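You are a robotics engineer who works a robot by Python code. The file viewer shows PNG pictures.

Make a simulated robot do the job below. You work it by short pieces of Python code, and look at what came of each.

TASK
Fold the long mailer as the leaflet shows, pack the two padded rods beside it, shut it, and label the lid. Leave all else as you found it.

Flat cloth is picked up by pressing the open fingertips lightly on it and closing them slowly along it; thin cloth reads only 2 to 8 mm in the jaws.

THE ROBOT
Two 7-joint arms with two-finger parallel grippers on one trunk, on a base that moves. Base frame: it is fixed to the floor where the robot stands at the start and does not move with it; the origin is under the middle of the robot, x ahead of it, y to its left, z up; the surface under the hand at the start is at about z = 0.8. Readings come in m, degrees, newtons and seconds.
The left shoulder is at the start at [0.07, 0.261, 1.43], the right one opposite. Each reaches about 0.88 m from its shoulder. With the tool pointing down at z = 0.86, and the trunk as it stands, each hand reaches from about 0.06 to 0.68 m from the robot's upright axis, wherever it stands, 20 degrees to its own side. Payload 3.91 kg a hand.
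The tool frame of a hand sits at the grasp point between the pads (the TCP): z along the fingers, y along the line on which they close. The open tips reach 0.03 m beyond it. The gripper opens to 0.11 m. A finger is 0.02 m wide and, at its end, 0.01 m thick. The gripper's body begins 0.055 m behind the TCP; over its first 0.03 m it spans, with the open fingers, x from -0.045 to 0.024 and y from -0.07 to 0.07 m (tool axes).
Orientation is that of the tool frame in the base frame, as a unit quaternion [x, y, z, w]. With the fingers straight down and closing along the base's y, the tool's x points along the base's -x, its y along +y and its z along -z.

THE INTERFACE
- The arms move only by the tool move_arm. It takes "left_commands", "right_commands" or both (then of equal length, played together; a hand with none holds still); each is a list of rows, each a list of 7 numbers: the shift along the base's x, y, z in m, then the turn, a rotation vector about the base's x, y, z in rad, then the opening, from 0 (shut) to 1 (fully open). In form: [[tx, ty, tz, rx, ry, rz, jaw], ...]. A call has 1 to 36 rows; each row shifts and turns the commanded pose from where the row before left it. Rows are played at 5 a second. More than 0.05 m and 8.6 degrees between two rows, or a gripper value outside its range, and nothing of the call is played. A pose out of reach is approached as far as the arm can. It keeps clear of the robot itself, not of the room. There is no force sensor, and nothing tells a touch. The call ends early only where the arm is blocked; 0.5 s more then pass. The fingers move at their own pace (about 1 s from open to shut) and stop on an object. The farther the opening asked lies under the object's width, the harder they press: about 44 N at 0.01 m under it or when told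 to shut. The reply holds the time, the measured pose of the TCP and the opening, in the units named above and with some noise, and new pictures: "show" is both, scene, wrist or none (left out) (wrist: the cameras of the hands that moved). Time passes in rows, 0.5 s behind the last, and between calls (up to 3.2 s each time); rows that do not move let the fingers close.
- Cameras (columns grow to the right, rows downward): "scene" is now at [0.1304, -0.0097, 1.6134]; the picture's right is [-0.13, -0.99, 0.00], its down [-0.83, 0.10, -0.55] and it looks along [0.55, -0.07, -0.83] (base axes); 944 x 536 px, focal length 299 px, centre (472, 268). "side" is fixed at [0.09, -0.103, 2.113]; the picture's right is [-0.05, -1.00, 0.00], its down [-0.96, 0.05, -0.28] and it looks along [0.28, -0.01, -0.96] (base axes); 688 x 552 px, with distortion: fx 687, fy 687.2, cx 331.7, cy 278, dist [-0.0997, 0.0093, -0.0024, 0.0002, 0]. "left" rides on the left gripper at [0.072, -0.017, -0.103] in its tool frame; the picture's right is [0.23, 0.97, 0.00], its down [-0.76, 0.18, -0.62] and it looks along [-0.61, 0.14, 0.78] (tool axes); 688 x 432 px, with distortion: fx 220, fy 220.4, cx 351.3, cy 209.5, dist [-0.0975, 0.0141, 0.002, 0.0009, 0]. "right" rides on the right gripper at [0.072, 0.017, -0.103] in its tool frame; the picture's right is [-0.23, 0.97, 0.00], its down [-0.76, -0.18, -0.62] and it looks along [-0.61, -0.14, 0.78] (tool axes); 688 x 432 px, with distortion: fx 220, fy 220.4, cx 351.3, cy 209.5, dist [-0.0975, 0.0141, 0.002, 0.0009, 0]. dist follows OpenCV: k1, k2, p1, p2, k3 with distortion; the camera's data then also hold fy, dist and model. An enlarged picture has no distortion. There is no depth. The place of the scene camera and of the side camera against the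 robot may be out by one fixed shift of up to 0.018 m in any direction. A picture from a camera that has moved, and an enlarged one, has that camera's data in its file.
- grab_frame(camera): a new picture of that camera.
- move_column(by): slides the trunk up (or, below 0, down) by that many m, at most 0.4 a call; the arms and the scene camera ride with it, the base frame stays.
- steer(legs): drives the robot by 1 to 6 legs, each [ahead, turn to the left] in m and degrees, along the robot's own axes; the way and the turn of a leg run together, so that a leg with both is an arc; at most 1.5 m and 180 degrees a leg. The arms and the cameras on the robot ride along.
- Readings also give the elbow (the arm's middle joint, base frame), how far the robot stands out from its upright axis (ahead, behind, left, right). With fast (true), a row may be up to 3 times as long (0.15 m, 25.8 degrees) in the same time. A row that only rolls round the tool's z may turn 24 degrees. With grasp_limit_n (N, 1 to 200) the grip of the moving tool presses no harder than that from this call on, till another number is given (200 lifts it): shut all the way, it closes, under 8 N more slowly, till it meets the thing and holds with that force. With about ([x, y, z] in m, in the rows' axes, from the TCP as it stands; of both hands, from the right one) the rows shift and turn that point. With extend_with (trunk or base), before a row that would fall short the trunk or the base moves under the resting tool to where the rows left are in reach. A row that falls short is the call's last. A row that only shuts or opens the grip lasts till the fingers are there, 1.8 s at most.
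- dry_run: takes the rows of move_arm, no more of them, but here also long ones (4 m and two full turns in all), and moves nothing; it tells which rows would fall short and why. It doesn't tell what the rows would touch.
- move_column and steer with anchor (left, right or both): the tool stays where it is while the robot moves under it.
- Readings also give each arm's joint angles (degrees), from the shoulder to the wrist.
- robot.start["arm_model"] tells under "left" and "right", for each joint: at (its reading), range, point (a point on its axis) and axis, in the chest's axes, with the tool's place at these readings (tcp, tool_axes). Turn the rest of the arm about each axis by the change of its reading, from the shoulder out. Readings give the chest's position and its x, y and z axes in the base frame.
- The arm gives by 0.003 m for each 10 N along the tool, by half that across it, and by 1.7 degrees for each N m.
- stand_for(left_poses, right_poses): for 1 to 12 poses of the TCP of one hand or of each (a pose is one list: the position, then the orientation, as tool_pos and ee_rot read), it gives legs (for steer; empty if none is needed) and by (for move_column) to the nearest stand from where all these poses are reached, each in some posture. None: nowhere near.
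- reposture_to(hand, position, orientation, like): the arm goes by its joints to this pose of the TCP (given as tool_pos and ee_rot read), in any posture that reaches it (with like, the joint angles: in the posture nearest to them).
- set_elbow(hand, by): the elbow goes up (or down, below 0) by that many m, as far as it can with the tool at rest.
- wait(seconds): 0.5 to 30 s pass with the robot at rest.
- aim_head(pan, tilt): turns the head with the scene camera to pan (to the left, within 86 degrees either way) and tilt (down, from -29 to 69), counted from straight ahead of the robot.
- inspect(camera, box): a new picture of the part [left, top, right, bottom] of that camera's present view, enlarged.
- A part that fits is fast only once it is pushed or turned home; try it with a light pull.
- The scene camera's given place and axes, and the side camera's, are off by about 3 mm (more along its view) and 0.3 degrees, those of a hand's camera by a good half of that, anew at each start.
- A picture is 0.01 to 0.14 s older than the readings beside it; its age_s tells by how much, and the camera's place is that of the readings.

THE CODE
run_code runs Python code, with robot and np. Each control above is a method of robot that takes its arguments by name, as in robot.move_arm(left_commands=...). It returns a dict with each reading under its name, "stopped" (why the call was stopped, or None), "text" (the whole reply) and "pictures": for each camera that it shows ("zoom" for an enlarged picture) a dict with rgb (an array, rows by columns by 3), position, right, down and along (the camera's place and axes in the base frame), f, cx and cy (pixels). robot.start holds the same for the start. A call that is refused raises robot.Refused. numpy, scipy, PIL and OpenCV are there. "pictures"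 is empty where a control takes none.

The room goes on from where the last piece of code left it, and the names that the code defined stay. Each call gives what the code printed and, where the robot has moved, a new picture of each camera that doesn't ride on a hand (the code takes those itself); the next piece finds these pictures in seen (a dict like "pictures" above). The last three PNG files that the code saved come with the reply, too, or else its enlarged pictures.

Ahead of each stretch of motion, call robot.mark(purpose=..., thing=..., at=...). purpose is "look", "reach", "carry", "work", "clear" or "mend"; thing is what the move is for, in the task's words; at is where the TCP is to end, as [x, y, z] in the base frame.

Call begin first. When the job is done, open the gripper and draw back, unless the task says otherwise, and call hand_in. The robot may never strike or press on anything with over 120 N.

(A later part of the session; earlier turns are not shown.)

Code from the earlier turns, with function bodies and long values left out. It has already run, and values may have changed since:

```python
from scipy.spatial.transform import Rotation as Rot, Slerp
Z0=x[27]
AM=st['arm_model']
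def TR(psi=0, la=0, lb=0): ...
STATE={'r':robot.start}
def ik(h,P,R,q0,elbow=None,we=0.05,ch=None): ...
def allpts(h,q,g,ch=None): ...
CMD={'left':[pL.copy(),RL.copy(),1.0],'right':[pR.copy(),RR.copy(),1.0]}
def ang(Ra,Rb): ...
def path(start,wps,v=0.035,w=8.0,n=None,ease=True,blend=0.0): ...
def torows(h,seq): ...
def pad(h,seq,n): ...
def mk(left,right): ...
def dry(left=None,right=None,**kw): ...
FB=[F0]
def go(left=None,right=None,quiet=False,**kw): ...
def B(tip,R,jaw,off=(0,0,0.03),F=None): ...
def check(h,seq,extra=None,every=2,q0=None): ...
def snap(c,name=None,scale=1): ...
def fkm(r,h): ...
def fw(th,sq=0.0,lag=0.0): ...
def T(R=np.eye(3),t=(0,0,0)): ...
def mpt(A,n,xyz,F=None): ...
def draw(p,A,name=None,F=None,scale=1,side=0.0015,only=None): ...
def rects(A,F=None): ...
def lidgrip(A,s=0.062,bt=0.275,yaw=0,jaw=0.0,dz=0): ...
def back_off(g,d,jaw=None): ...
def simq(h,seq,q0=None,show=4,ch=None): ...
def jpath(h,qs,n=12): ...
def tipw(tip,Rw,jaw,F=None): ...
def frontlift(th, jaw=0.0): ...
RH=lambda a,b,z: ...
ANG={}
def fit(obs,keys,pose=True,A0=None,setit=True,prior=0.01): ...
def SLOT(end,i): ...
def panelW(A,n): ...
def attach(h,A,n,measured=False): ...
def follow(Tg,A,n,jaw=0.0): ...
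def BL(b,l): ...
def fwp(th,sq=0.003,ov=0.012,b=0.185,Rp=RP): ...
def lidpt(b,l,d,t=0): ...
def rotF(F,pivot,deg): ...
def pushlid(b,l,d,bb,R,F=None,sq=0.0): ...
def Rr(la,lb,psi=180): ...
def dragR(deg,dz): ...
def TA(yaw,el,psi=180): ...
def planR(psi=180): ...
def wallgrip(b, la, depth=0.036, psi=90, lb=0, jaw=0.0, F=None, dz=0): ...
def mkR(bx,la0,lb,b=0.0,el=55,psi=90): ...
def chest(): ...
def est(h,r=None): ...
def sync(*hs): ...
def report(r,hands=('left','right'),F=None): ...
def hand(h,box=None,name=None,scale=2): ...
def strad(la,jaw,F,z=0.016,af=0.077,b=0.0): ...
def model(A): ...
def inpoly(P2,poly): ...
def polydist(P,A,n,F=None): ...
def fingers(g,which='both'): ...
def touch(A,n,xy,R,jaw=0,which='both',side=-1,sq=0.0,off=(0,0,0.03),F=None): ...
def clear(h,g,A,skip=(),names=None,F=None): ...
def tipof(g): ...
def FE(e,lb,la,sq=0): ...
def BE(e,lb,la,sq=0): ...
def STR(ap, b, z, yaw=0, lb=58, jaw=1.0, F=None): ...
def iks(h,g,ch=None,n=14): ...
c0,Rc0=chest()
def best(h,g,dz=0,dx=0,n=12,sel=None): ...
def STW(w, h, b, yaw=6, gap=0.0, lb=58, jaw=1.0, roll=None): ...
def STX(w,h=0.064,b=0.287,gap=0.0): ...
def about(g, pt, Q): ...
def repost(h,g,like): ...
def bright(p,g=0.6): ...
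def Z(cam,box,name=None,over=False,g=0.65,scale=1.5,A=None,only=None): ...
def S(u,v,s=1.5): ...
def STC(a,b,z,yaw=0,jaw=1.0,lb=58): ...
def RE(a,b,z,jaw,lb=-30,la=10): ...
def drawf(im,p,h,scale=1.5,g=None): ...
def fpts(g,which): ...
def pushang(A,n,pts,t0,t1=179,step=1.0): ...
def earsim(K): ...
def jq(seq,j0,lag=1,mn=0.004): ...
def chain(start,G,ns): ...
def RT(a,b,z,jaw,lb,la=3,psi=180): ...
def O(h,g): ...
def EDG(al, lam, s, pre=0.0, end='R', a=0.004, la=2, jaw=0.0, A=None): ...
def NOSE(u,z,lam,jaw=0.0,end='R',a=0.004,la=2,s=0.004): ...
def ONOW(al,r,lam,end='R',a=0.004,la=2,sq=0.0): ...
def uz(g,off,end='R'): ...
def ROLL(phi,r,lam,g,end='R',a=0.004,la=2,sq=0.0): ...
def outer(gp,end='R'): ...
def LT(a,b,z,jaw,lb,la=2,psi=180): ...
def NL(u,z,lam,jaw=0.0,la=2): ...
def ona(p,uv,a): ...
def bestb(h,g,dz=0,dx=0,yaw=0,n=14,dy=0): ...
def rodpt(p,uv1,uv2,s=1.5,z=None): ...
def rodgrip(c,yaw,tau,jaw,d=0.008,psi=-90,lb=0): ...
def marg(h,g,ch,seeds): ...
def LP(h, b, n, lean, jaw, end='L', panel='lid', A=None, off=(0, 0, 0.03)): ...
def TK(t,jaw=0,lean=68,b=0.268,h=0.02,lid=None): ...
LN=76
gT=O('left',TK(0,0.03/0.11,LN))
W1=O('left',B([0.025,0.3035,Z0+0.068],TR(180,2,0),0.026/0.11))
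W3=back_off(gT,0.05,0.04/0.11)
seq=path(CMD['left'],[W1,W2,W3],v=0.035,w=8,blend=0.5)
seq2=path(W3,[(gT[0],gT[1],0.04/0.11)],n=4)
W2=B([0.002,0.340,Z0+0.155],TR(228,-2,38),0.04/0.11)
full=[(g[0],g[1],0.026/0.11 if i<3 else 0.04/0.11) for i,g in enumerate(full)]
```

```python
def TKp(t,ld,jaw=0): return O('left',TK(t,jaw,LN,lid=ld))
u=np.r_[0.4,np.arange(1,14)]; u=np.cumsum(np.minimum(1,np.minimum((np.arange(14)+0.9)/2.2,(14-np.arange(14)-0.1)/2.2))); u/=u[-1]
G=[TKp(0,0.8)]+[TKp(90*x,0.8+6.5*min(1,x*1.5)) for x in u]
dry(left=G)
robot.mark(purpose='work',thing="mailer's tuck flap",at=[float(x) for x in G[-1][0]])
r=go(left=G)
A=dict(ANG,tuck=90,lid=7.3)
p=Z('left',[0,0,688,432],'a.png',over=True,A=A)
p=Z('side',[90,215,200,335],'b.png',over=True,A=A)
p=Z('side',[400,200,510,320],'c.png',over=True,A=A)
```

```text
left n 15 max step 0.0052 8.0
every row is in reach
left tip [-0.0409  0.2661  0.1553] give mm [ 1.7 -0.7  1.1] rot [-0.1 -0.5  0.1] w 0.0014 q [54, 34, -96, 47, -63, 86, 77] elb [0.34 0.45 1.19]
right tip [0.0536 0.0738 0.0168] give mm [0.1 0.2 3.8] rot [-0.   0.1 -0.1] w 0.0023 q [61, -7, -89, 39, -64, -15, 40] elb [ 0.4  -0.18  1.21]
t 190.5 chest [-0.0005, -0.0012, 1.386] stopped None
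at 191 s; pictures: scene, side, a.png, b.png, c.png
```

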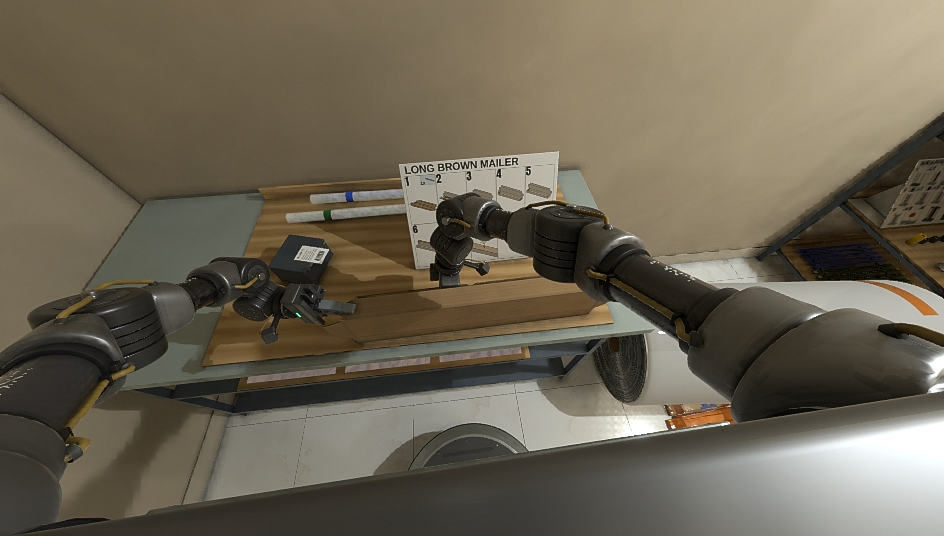

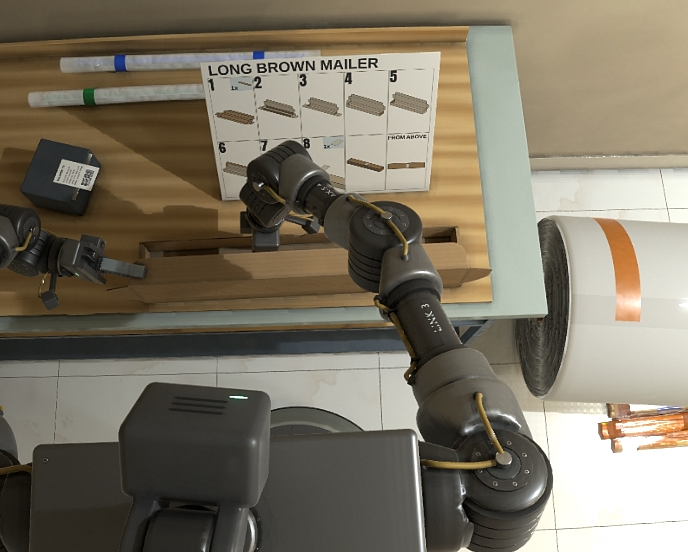

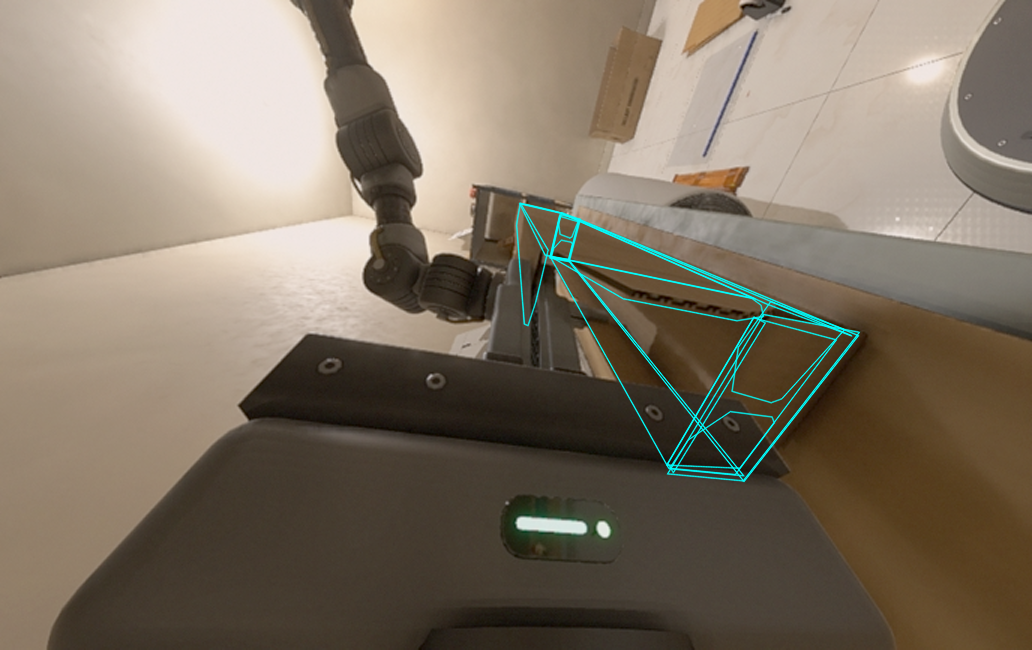

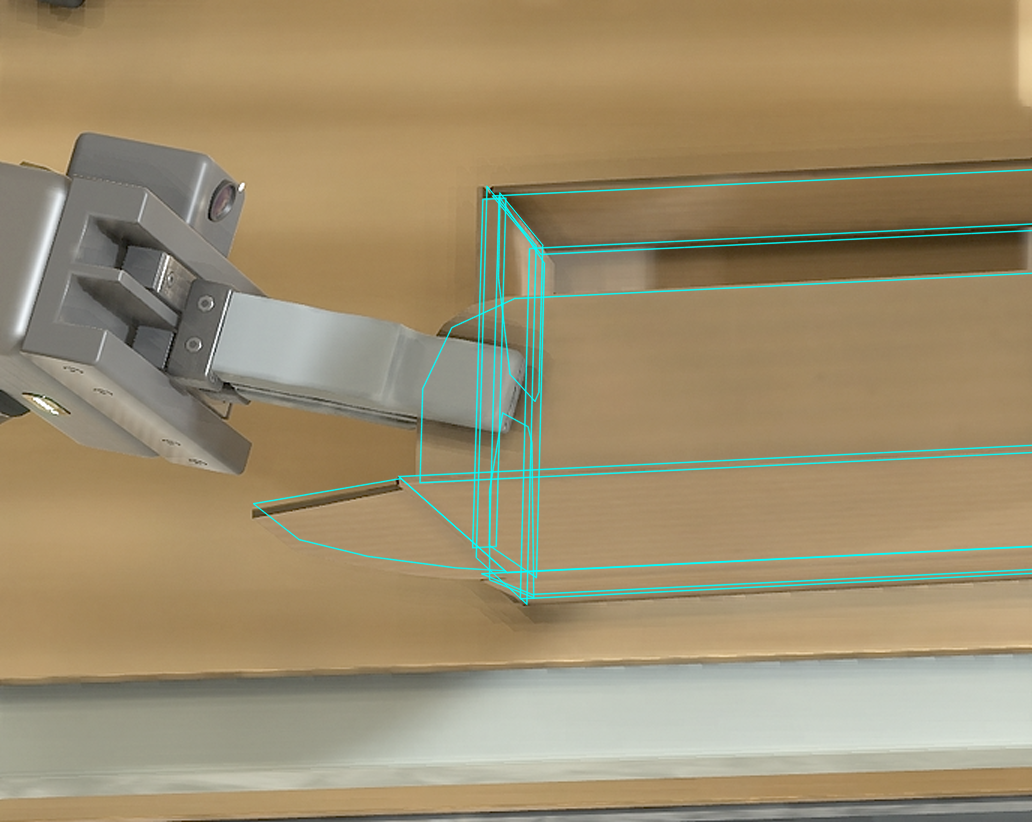

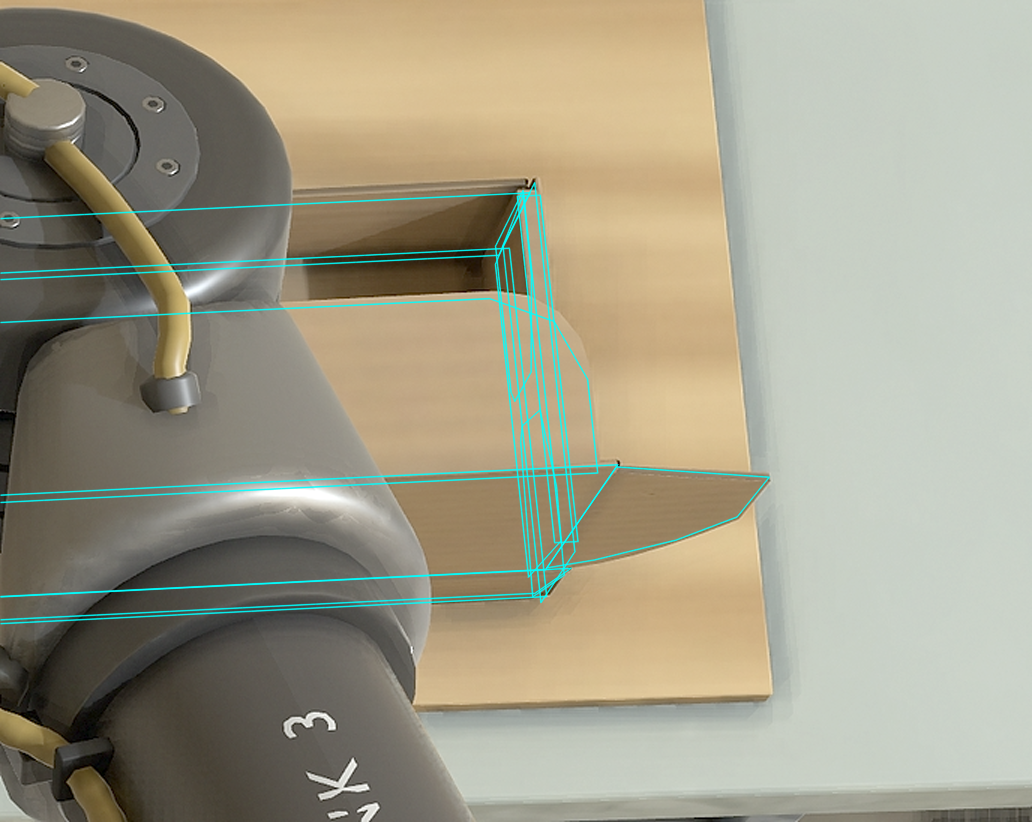

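```python
def SF(th,end='L',jaw=0.03,lean=76,h=0.062,A=None,r0=0.036,gap=0.0):
    # front fingertip (upper corner) rolling on the side flap's outer face at flap angle th
    t=np.radians(th); r=r0-0.005*t; d=0.0065+gap
    cb=r*np.cos(t)+d*np.sin(t); cn=r*np.sin(t)-d*np.cos(t)
    tipb=0.298+cb-0.005+0.008*np.cos(np.radians(lean))
    return LP(h,tipb,cn-0.005-jaw/2,lean,jaw/0.11,end,'lid',A)
A1=dict(ANG,tuck=51,lid=2.0)
E=[TKp(90-38*x,7.3-5.3*x) for x in (0.12,0.3,0.48,0.66,0.84,0.95,1.0)]
g=E[-1]; E.append((g[0],g[1],0.03/0.11))
w1=back_off(E[-1],0.04); 
w2=LP(0.115,0.335,-0.03,76,0.03/0.11,'L','lid',dict(A1,lid=A1['lid'])); w2=(w2[0],Slerp([0,1],Rot.from_matrix([w1[1],w2[1]]))(0.75).as_matrix(),w2[2])
w3=O('left',SF(0,A=A1,gap=0.007))
M_=path(E[-1],[w1,w2,w3],v=0.025,w=8,blend=0.7)
for g in M_: print(tipof(g),clear('left',g,A1))
for th in range(0,140,15):
    g=SF(th,A=A1); print(th,tipof(g),clear('left',g,dict(A1,sfL=th)))
dry(left=E+M_); simq('left',E+M_)
```

```text
[-0.056  0.276  0.169] f+/tuck 13 f-/tuck 14 f+/lid 17 f-/lid 18
[-0.053  0.294  0.172] f+/tuck 13 f-/tuck 14 f+/lid 20 f+/sfL 20
[-0.056  0.308  0.173] f+/tuck 17 f+/sfL 19 f+/lid 21 f-/tuck 21
[-0.066  0.314  0.17 ] f+/sfL 13 f+/tuck 18 f+/lid 20 f-/sfL 27
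[-0.076  0.319  0.168] f+/sfL 9 f+/lid 22 f+/tuck 22 f-/sfL 31
[-0.085  0.325  0.166] f+/sfL 7 f+/lid 26 f+/tuck 28 f-/sfL 37
[-0.095  0.33   0.164] f+/sfL 9 f+/lid 31 f+/tuck 34 f-/sfL 45
[-0.102  0.333  0.156] f+/sfL 9 f+/lid 33 f+/tuck 38 f-/sfL 48
[-0.103  0.333  0.138] f+/sfL 7 f+/lid 31 f+/tuck 37 f-/sfL 47
[-0.102  0.331  0.118] f+/sfL 7 f+/lid 30 f+/tuck 41 f-/sfL 47
[-0.101  0.33   0.109] f+/sfL 8 f+/lid 29 cam/table 45 f+/tuck 46
0 [-0.093  0.331  0.11 ] f+/sfL -0 f+/lid 29 f-/sfL 40 f+/tuck 46
15 [-0.084  0.33   0.111] f+/sfL -1 f+/lid 28 f-/sfL 37 f-/lid 42
30 [-0.076  0.327  0.112] f+/sfL -1 f+/lid 26 f-/sfL 33 f-/lid 34
45 [-0.069  0.322  0.112] f+/sfL -1 f+/lid 24 f-/sfL 26 f-/lid 26
60 [-0.063  0.316  0.113] f+/sfL -1 f-/lid 18 f-/sfL 18 f+/lid 23
75 [-0.06   0.309  0.113] f+/sfL -1 f-/sfL 10 f-/lid 10 f+/lid 22
90 [-0.059  0.301  0.113] f+/sfL -0 f-/sfL 5 f-/lid 5 f+/lid 22
105 [-0.059  0.294  0.113] f+/sfL -1 f-/lid 6 f-/sfL 6 f+/lid 21
120 [-0.062  0.288  0.113] f+/sfL -1 f-/lid 8 f-/sfL 8 f+/lid 19
135 [-0.065  0.282  0.113] f+/sfL -1 f-/lid 12 f-/sfL 12 f+/lid 15
left n 19 max step 0.0195 7.8
every row is in reach
   0 [ 53.  36. -92.  50. -64.  81.  73.] 0.0 0.0 [0.33 0.45 1.19]
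   4 [ 46.  46. -75.  70. -54.  61.  61.] 0.0 0.0 [0.28 0.51 1.2 ]
   8 [ 45.  49. -75.  73. -52.  59.  56.] 0.0 0.0 [0.27 0.52 1.2 ]
   12 [ 43.  57. -76.  79. -44.  59.  43.] 0.0 0.0 [0.23 0.56 1.22]
   16 [ 35.  61. -76.  84. -29.  54.  21.] 0.0 0.0 [0.19 0.58 1.22]
   18 [ 33.  59. -78.  80. -26.  55.  14.] 0.0 0.0 [0.2  0.57 1.2 ]
at 191 s; pictures: scene, side
```

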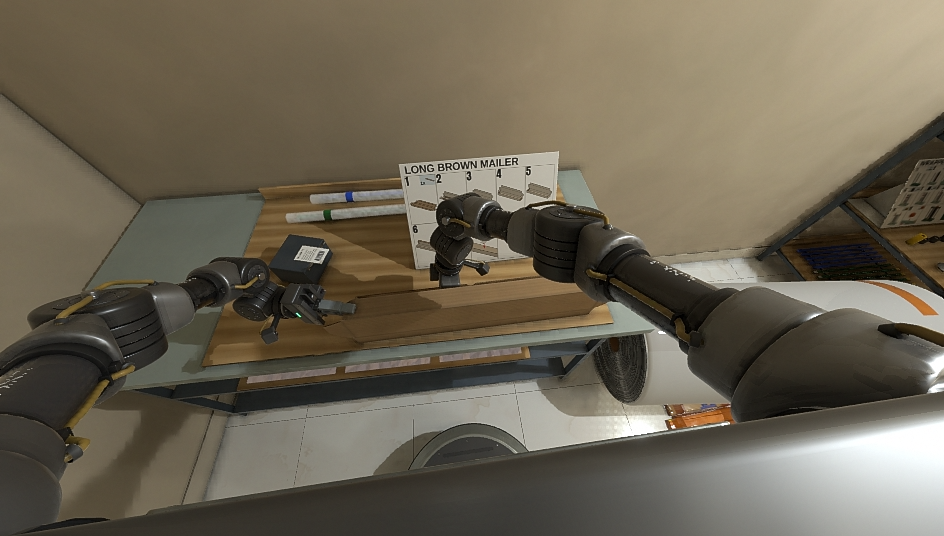

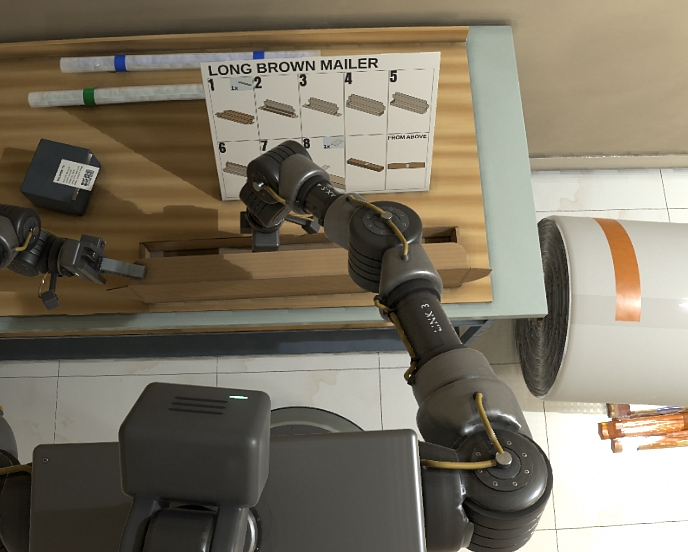

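```python
w2=LP(0.123,0.336,-0.032,76,0.03/0.11,'L','lid',A1); w2=(w2[0],Slerp([0,1],Rot.from_matrix([w1[1],w2[1]]))(0.75).as_matrix(),w2[2])
M_=path(E[-1],[w1,w2,w3],v=0.025,w=8,blend=0.7)
robot.mark(purpose='work',thing="mailer's tuck flap",at=[float(x) for x in E[-1][0]])
r=go(left=E,quiet=True)
robot.mark(purpose='reach',thing="lid's left side flap",at=[float(x) for x in w3[0]])
r=go(left=M_)
p=Z('left',[0,0,688,432],'a.png',over=True,A=A1)
pS=Z('side',[90,215,200,335],'b.png',over=True,A=A1)
pR=Z('side',[400,200,510,320],'c.png',over=True,A=A1)
```

```text
left tip [-0.0998  0.3294  0.109 ] give mm [ 1.4 -0.4 -0.1] rot [ 0.1 -0.3 -0.1] w 0.0306 q [31, 58, -73, 79, -31, 54, 10] elb [0.19 0.56 1.2 ]
right tip [0.054  0.0742 0.0172] give mm [0.5 0.5 4.2] rot [ 0.   0.2 -0. ] w 0.0023 q [61, -7, -89, 39, -64, -15, 40] elb [ 0.4  -0.18  1.21]
t 195.4 chest [-0.0002, -0.001, 1.3859] stopped None
at 195 s; pictures: scene, side, a.png, b.png, c.png
```

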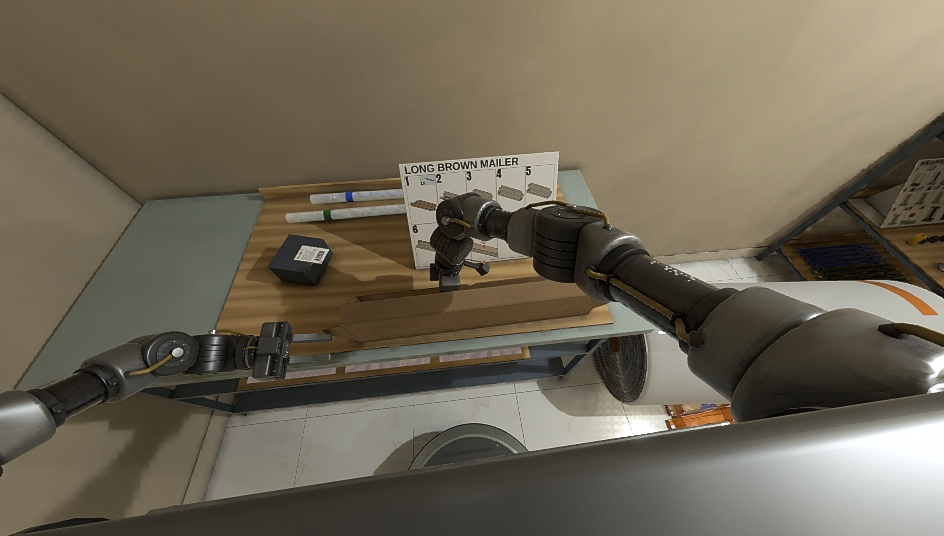

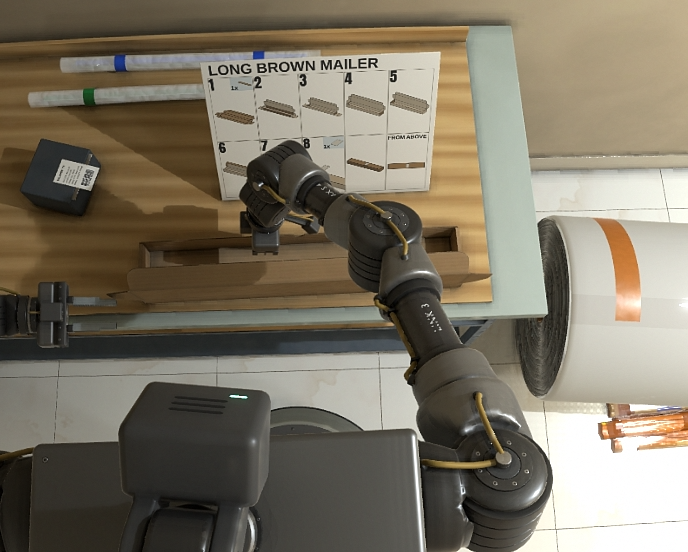

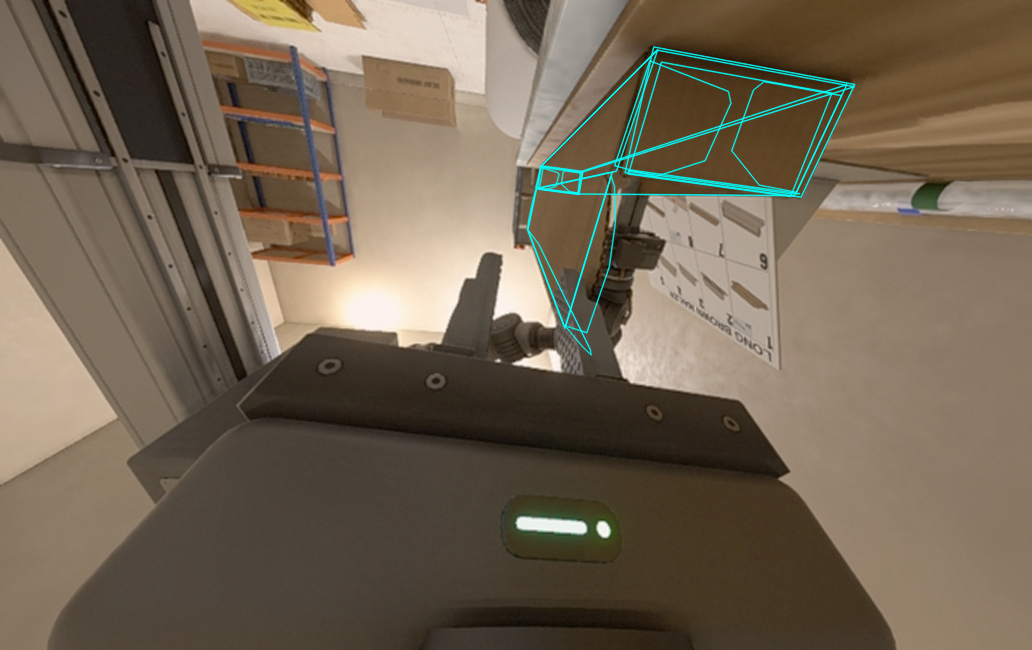

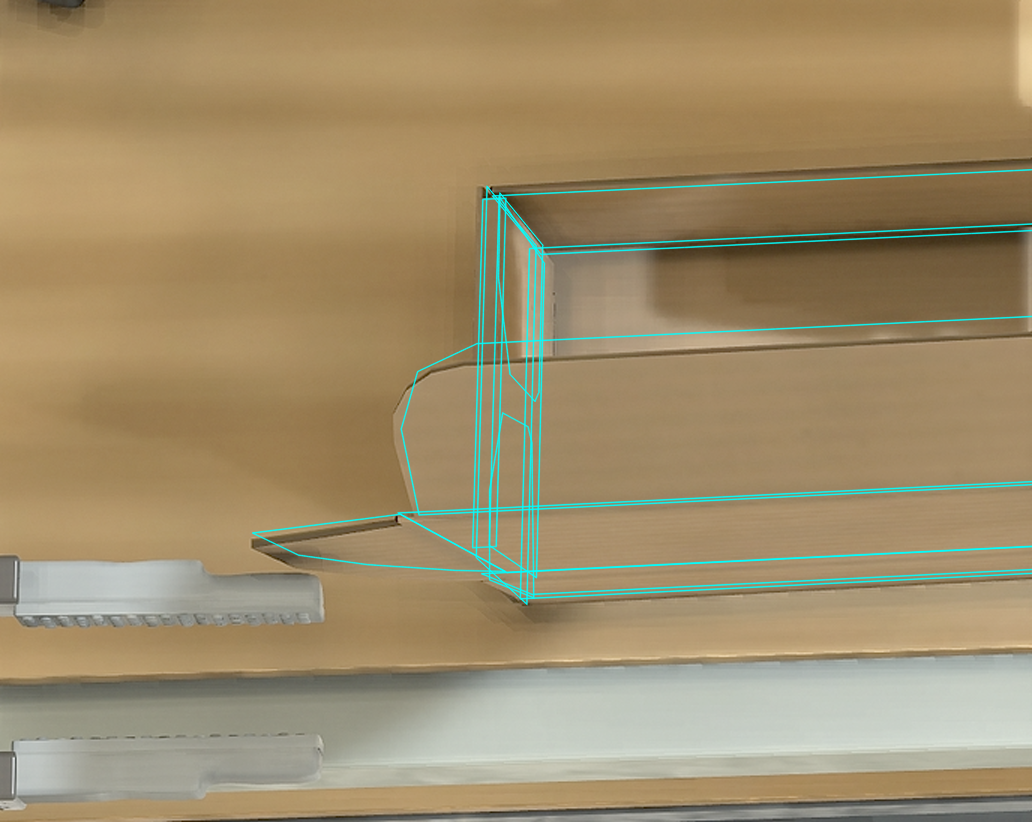

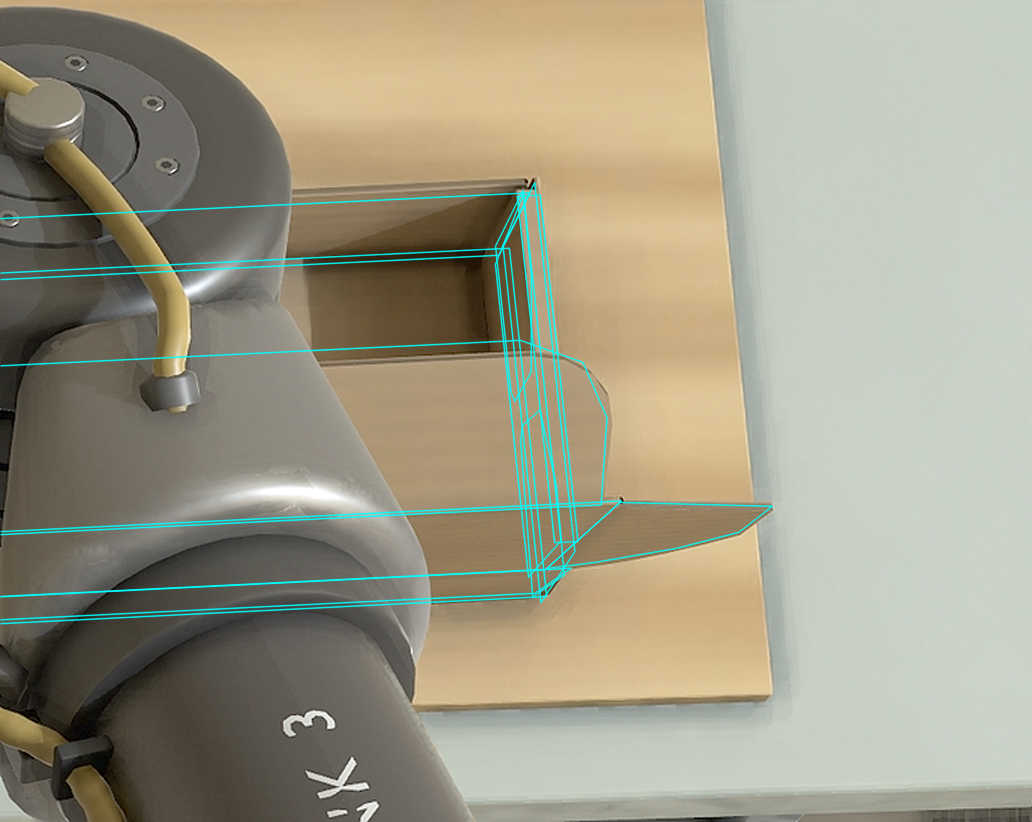

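```python
ANG.update(tuck=45,lid=1.7)
G=[O('left',SF(th)) for th in (0,15,35,55,75,95,112,125)]
dry(left=G)
robot.mark(purpose='work',thing="lid's left side flap",at=[float(x) for x in G[-1][0]])
r=go(left=G)
A=dict(ANG,sfL=125)
p=Z('left',[250,40,520,300],'a.png',over=True,A=A,only=('lid','sfL'))
pS=Z('side',[90,255,180,325],'b.png',over=False)
```

```text
left n 8 max step 0.0118 0.3
every row is in reach
left tip [-0.0627  0.2971  0.1119] give mm [ 0.6 12.4 -0.9] rot [ 0.4 -0.3  1. ] w 0.0305 q [35, 54, -74, 78, -30, 51, 15] elb [0.22 0.55 1.19]
right tip [0.0538 0.0712 0.0173] give mm [ 0.2 -2.3  4.3] rot [-0.3  0.1  0.2] w 0.0022 q [61, -6, -89, 40, -64, -16, 39] elb [ 0.4  -0.19  1.21]
t 197.3 chest [-0.0019, 0.002, 1.3869] stopped None
at 197 s; pictures: scene, side, a.png, b.png
```

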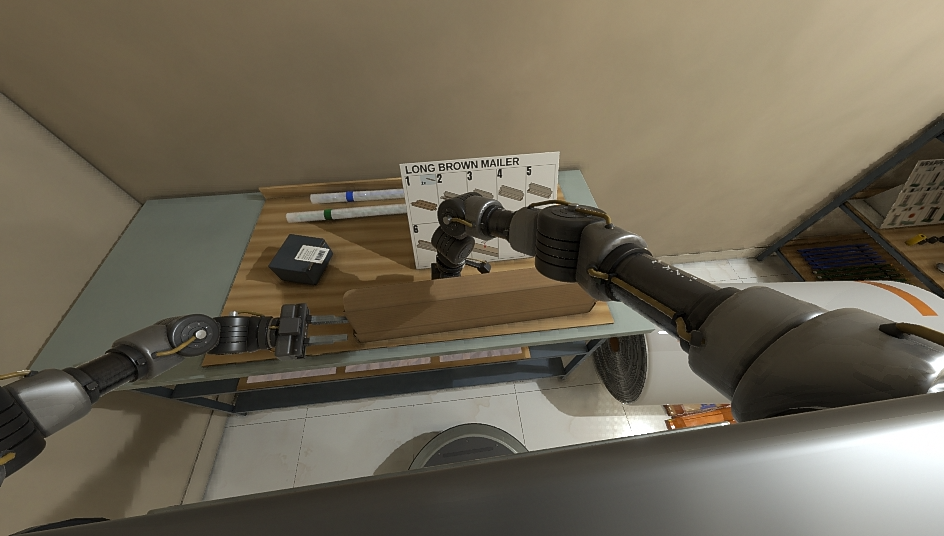

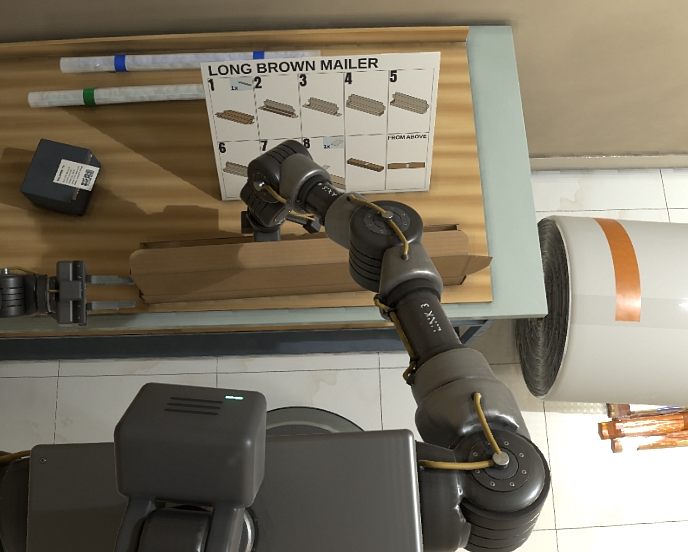

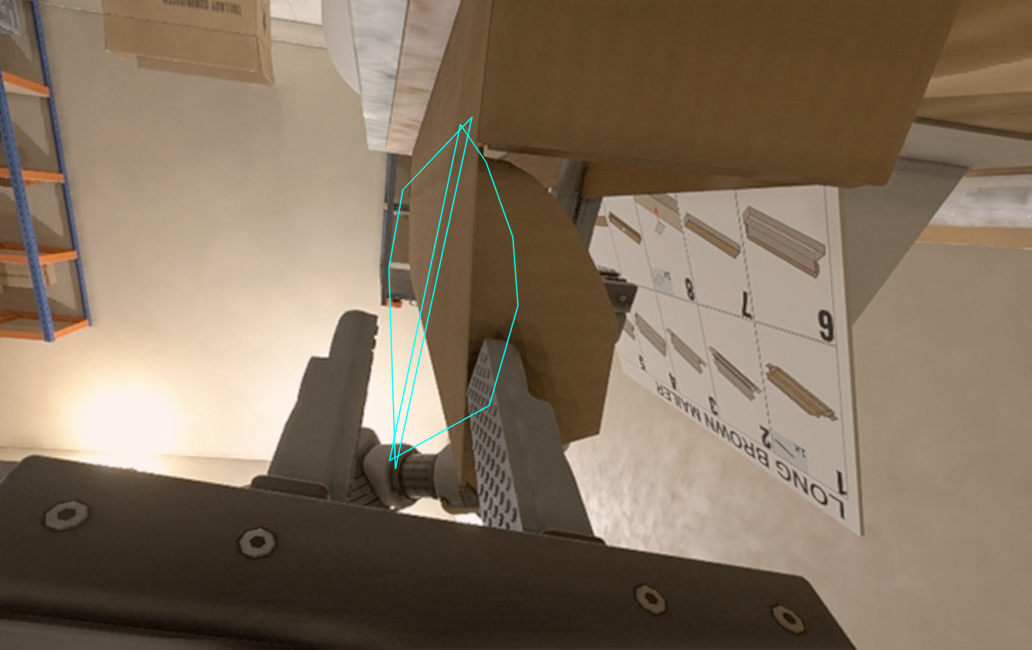

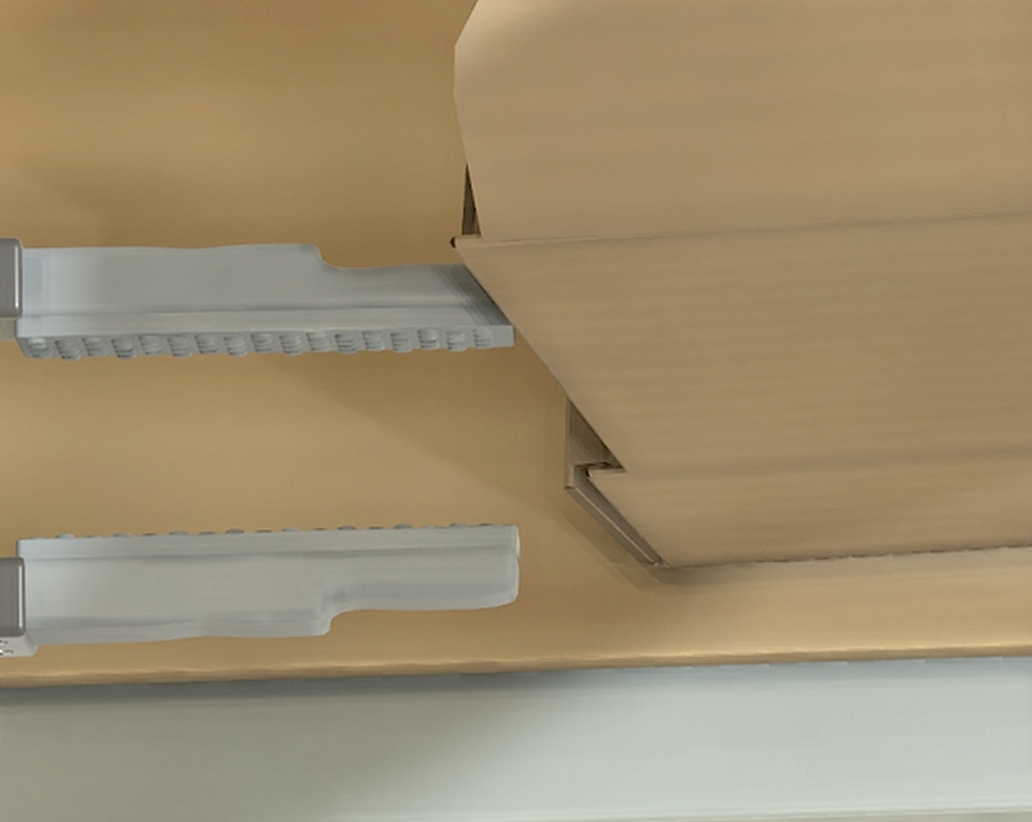

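```python
g=CMD['left']; g1=(g[0]+FB[0][1]@[0.004,0.042,0.002],g[1],g[2])
robot.mark(purpose='mend',thing="lid's left side flap",at=[float(x) for x in g1[0]])
r=go(left=path(g,[g1],n=5))
pL=Z('left',[250,40,520,300],'a.png',over=False)
pS=Z('side',[90,235,190,325],'b.png',over=False)
pR=Z('side',[400,200,510,320],'c.png',over=True)
```

```text
left tip [-0.0606  0.3253  0.1147] give mm [-0.7 -1.4 -0.2] rot [ 0.2 -0.2  0. ] w 0.0307 q [37, 54, -76, 73, -32, 57, 12] elb [0.23 0.55 1.2 ]
right tip [0.0534 0.0712 0.0164] give mm [-0.2 -2.3  3.4] rot [-0.3 -0.1  0.2] w 0.002 q [61, -7, -89, 39, -64, -16, 40] elb [ 0.39 -0.19  1.21]
t 198.6 chest [-0.0024, -0.0018, 1.3851] stopped None
at 199 s; pictures: scene, side, a.png, b.png, c.png
```

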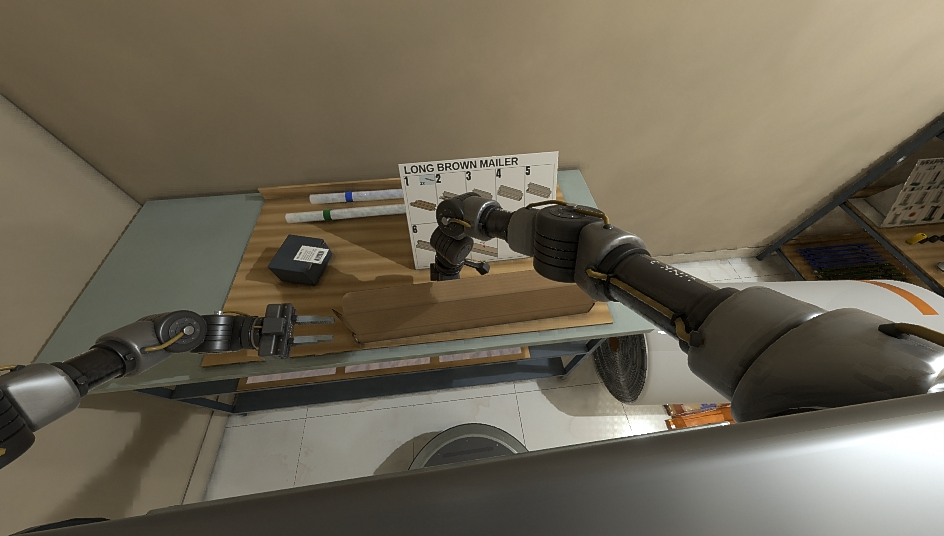

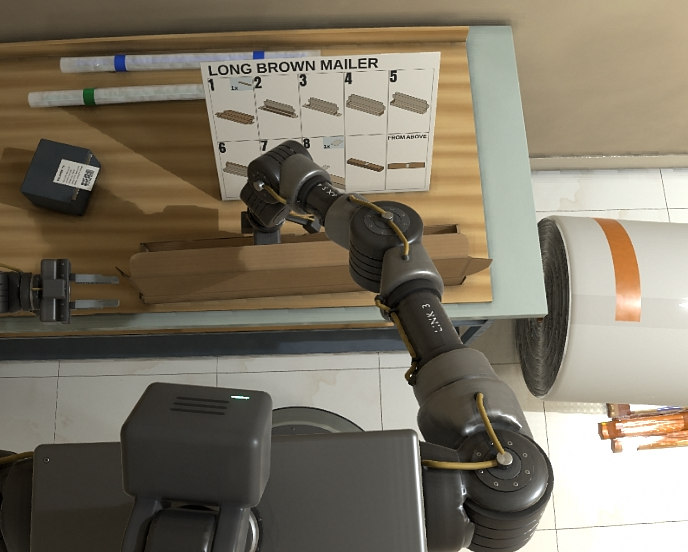

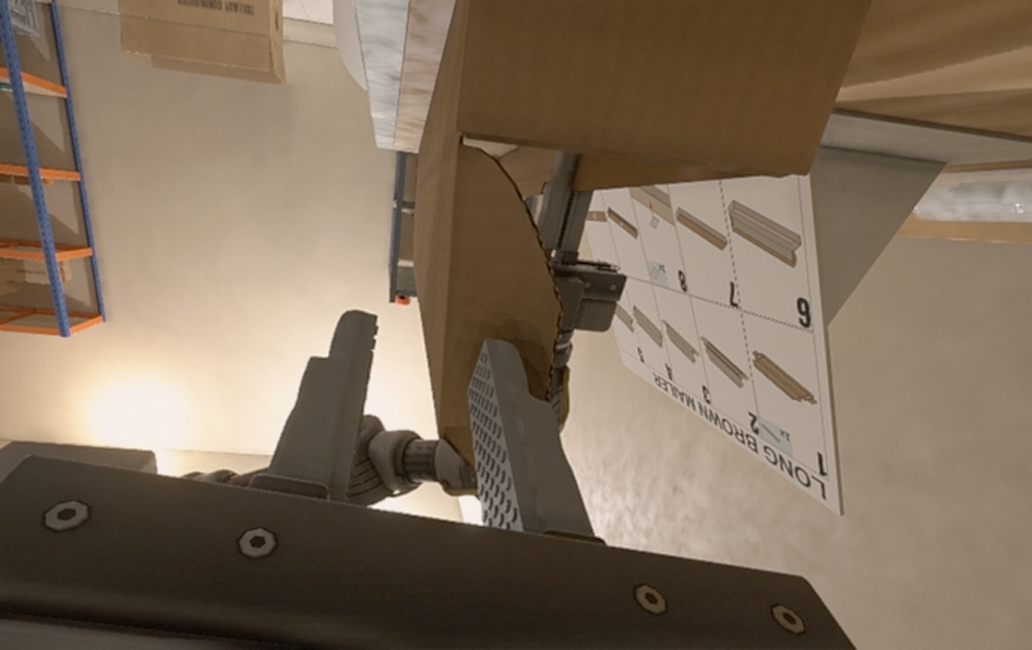

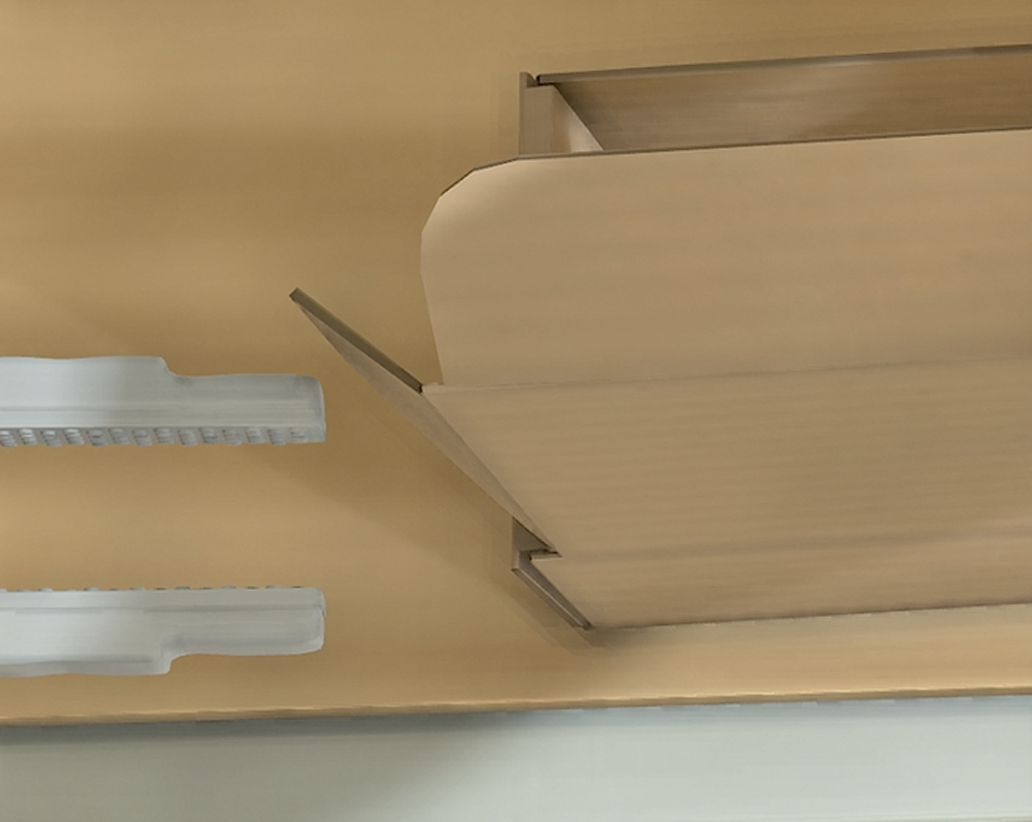

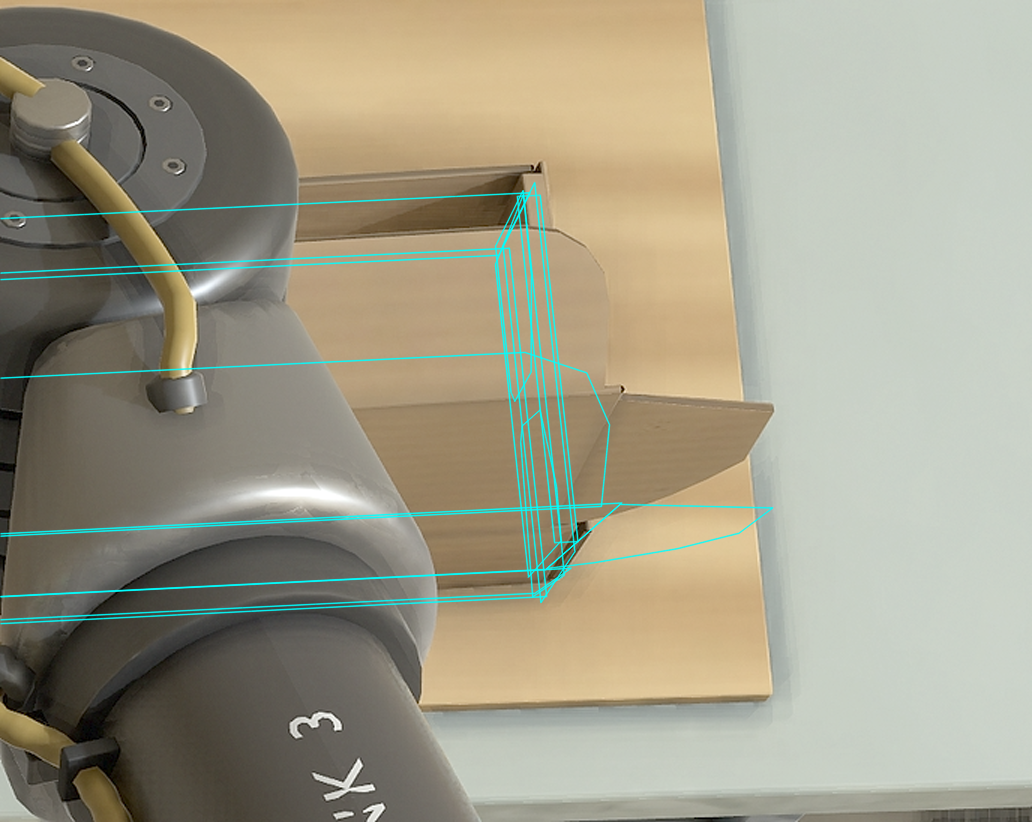

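```python
obs=[(pS,S(520,73),'owL',(0.0543,0.053,-0.0015)),(pS,S(513,570),'owL',(-0.0543,0.053,-0.0015)),(pS,S(586,629),'owL',(-0.0543,0,-0.0015)),
(pS,S(562,555),'lid',(0,0.298,-0.0015)),(pS,S(426,392),'lid',(-0.103,0.298,-0.0015)),(pS,S(291,296),'sfL',(-0.084,0.043,-0.0015)),(pS,S(520,158),'tuck',(-0.048,0.27,0)),
(pR,S(547,163),'owR',(0.0543,-0.053,-0.0015)),(pR,S(623,391),'lid',(-0.103,-0.298,-0.0015)),(pR,S(774,410),'sfR',(-0.084,-0.043,-0.0015)),(pR,S(592,521),'back',(-0.053,-0.305,-0.0015)),(pR,S(550,229),'tuck',(-0.048,-0.27,0))]
ANG['sfR']=0
A,F=fit(obs,['back','lid','tuck','sfL','sfR'],A0=dict(ANG,back=90,sfL=45))
print(FB[0])
draw(bright(pL),ANG,'a.png',scale=1.5); draw(bright(pS),ANG,'b.png',scale=1.5); draw(bright(pR),ANG,'c.png',scale=1.5)
report(STATE['r'])
```

```text
shift mm [ 2.  -3.9] yaw 0.71 {'back': 92.7, 'lid': 0.7, 'tuck': 34.0, 'sfL': 40.5, 'sfR': -1.6} res mm [0.7 0.6 0.8 1.8 1.  0.2 1.6 2.  1.1 1.1 2.7 4.9]
(array([ 0.4901, -0.0615,  0.    ]), array([[ 0.9999, -0.0141,  0.    ],
       [ 0.0141,  0.9999,  0.    ],
       [ 0.    ,  0.    ,  1.    ]]))
left tip [-0.0584  0.33    0.1147] give mm [-0.7 -1.4 -0.2] rot [ 0.2 -0.3  0. ] w 0.0307 q [37, 54, -76, 73, -32, 57, 12] elb [0.23 0.55 1.2 ]
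right tip [0.0523 0.0745 0.0164] give mm [-0.2 -2.3  3.4] rot [-0.3 -0.1  0.2] w 0.002 q [61, -7, -89, 39, -64, -16, 40] elb [ 0.39 -0.19  1.21]
t 198.6 chest [-0.0024, -0.0018, 1.3851] stopped None
at 199 s; pictures: a.png, b.png, c.png
```

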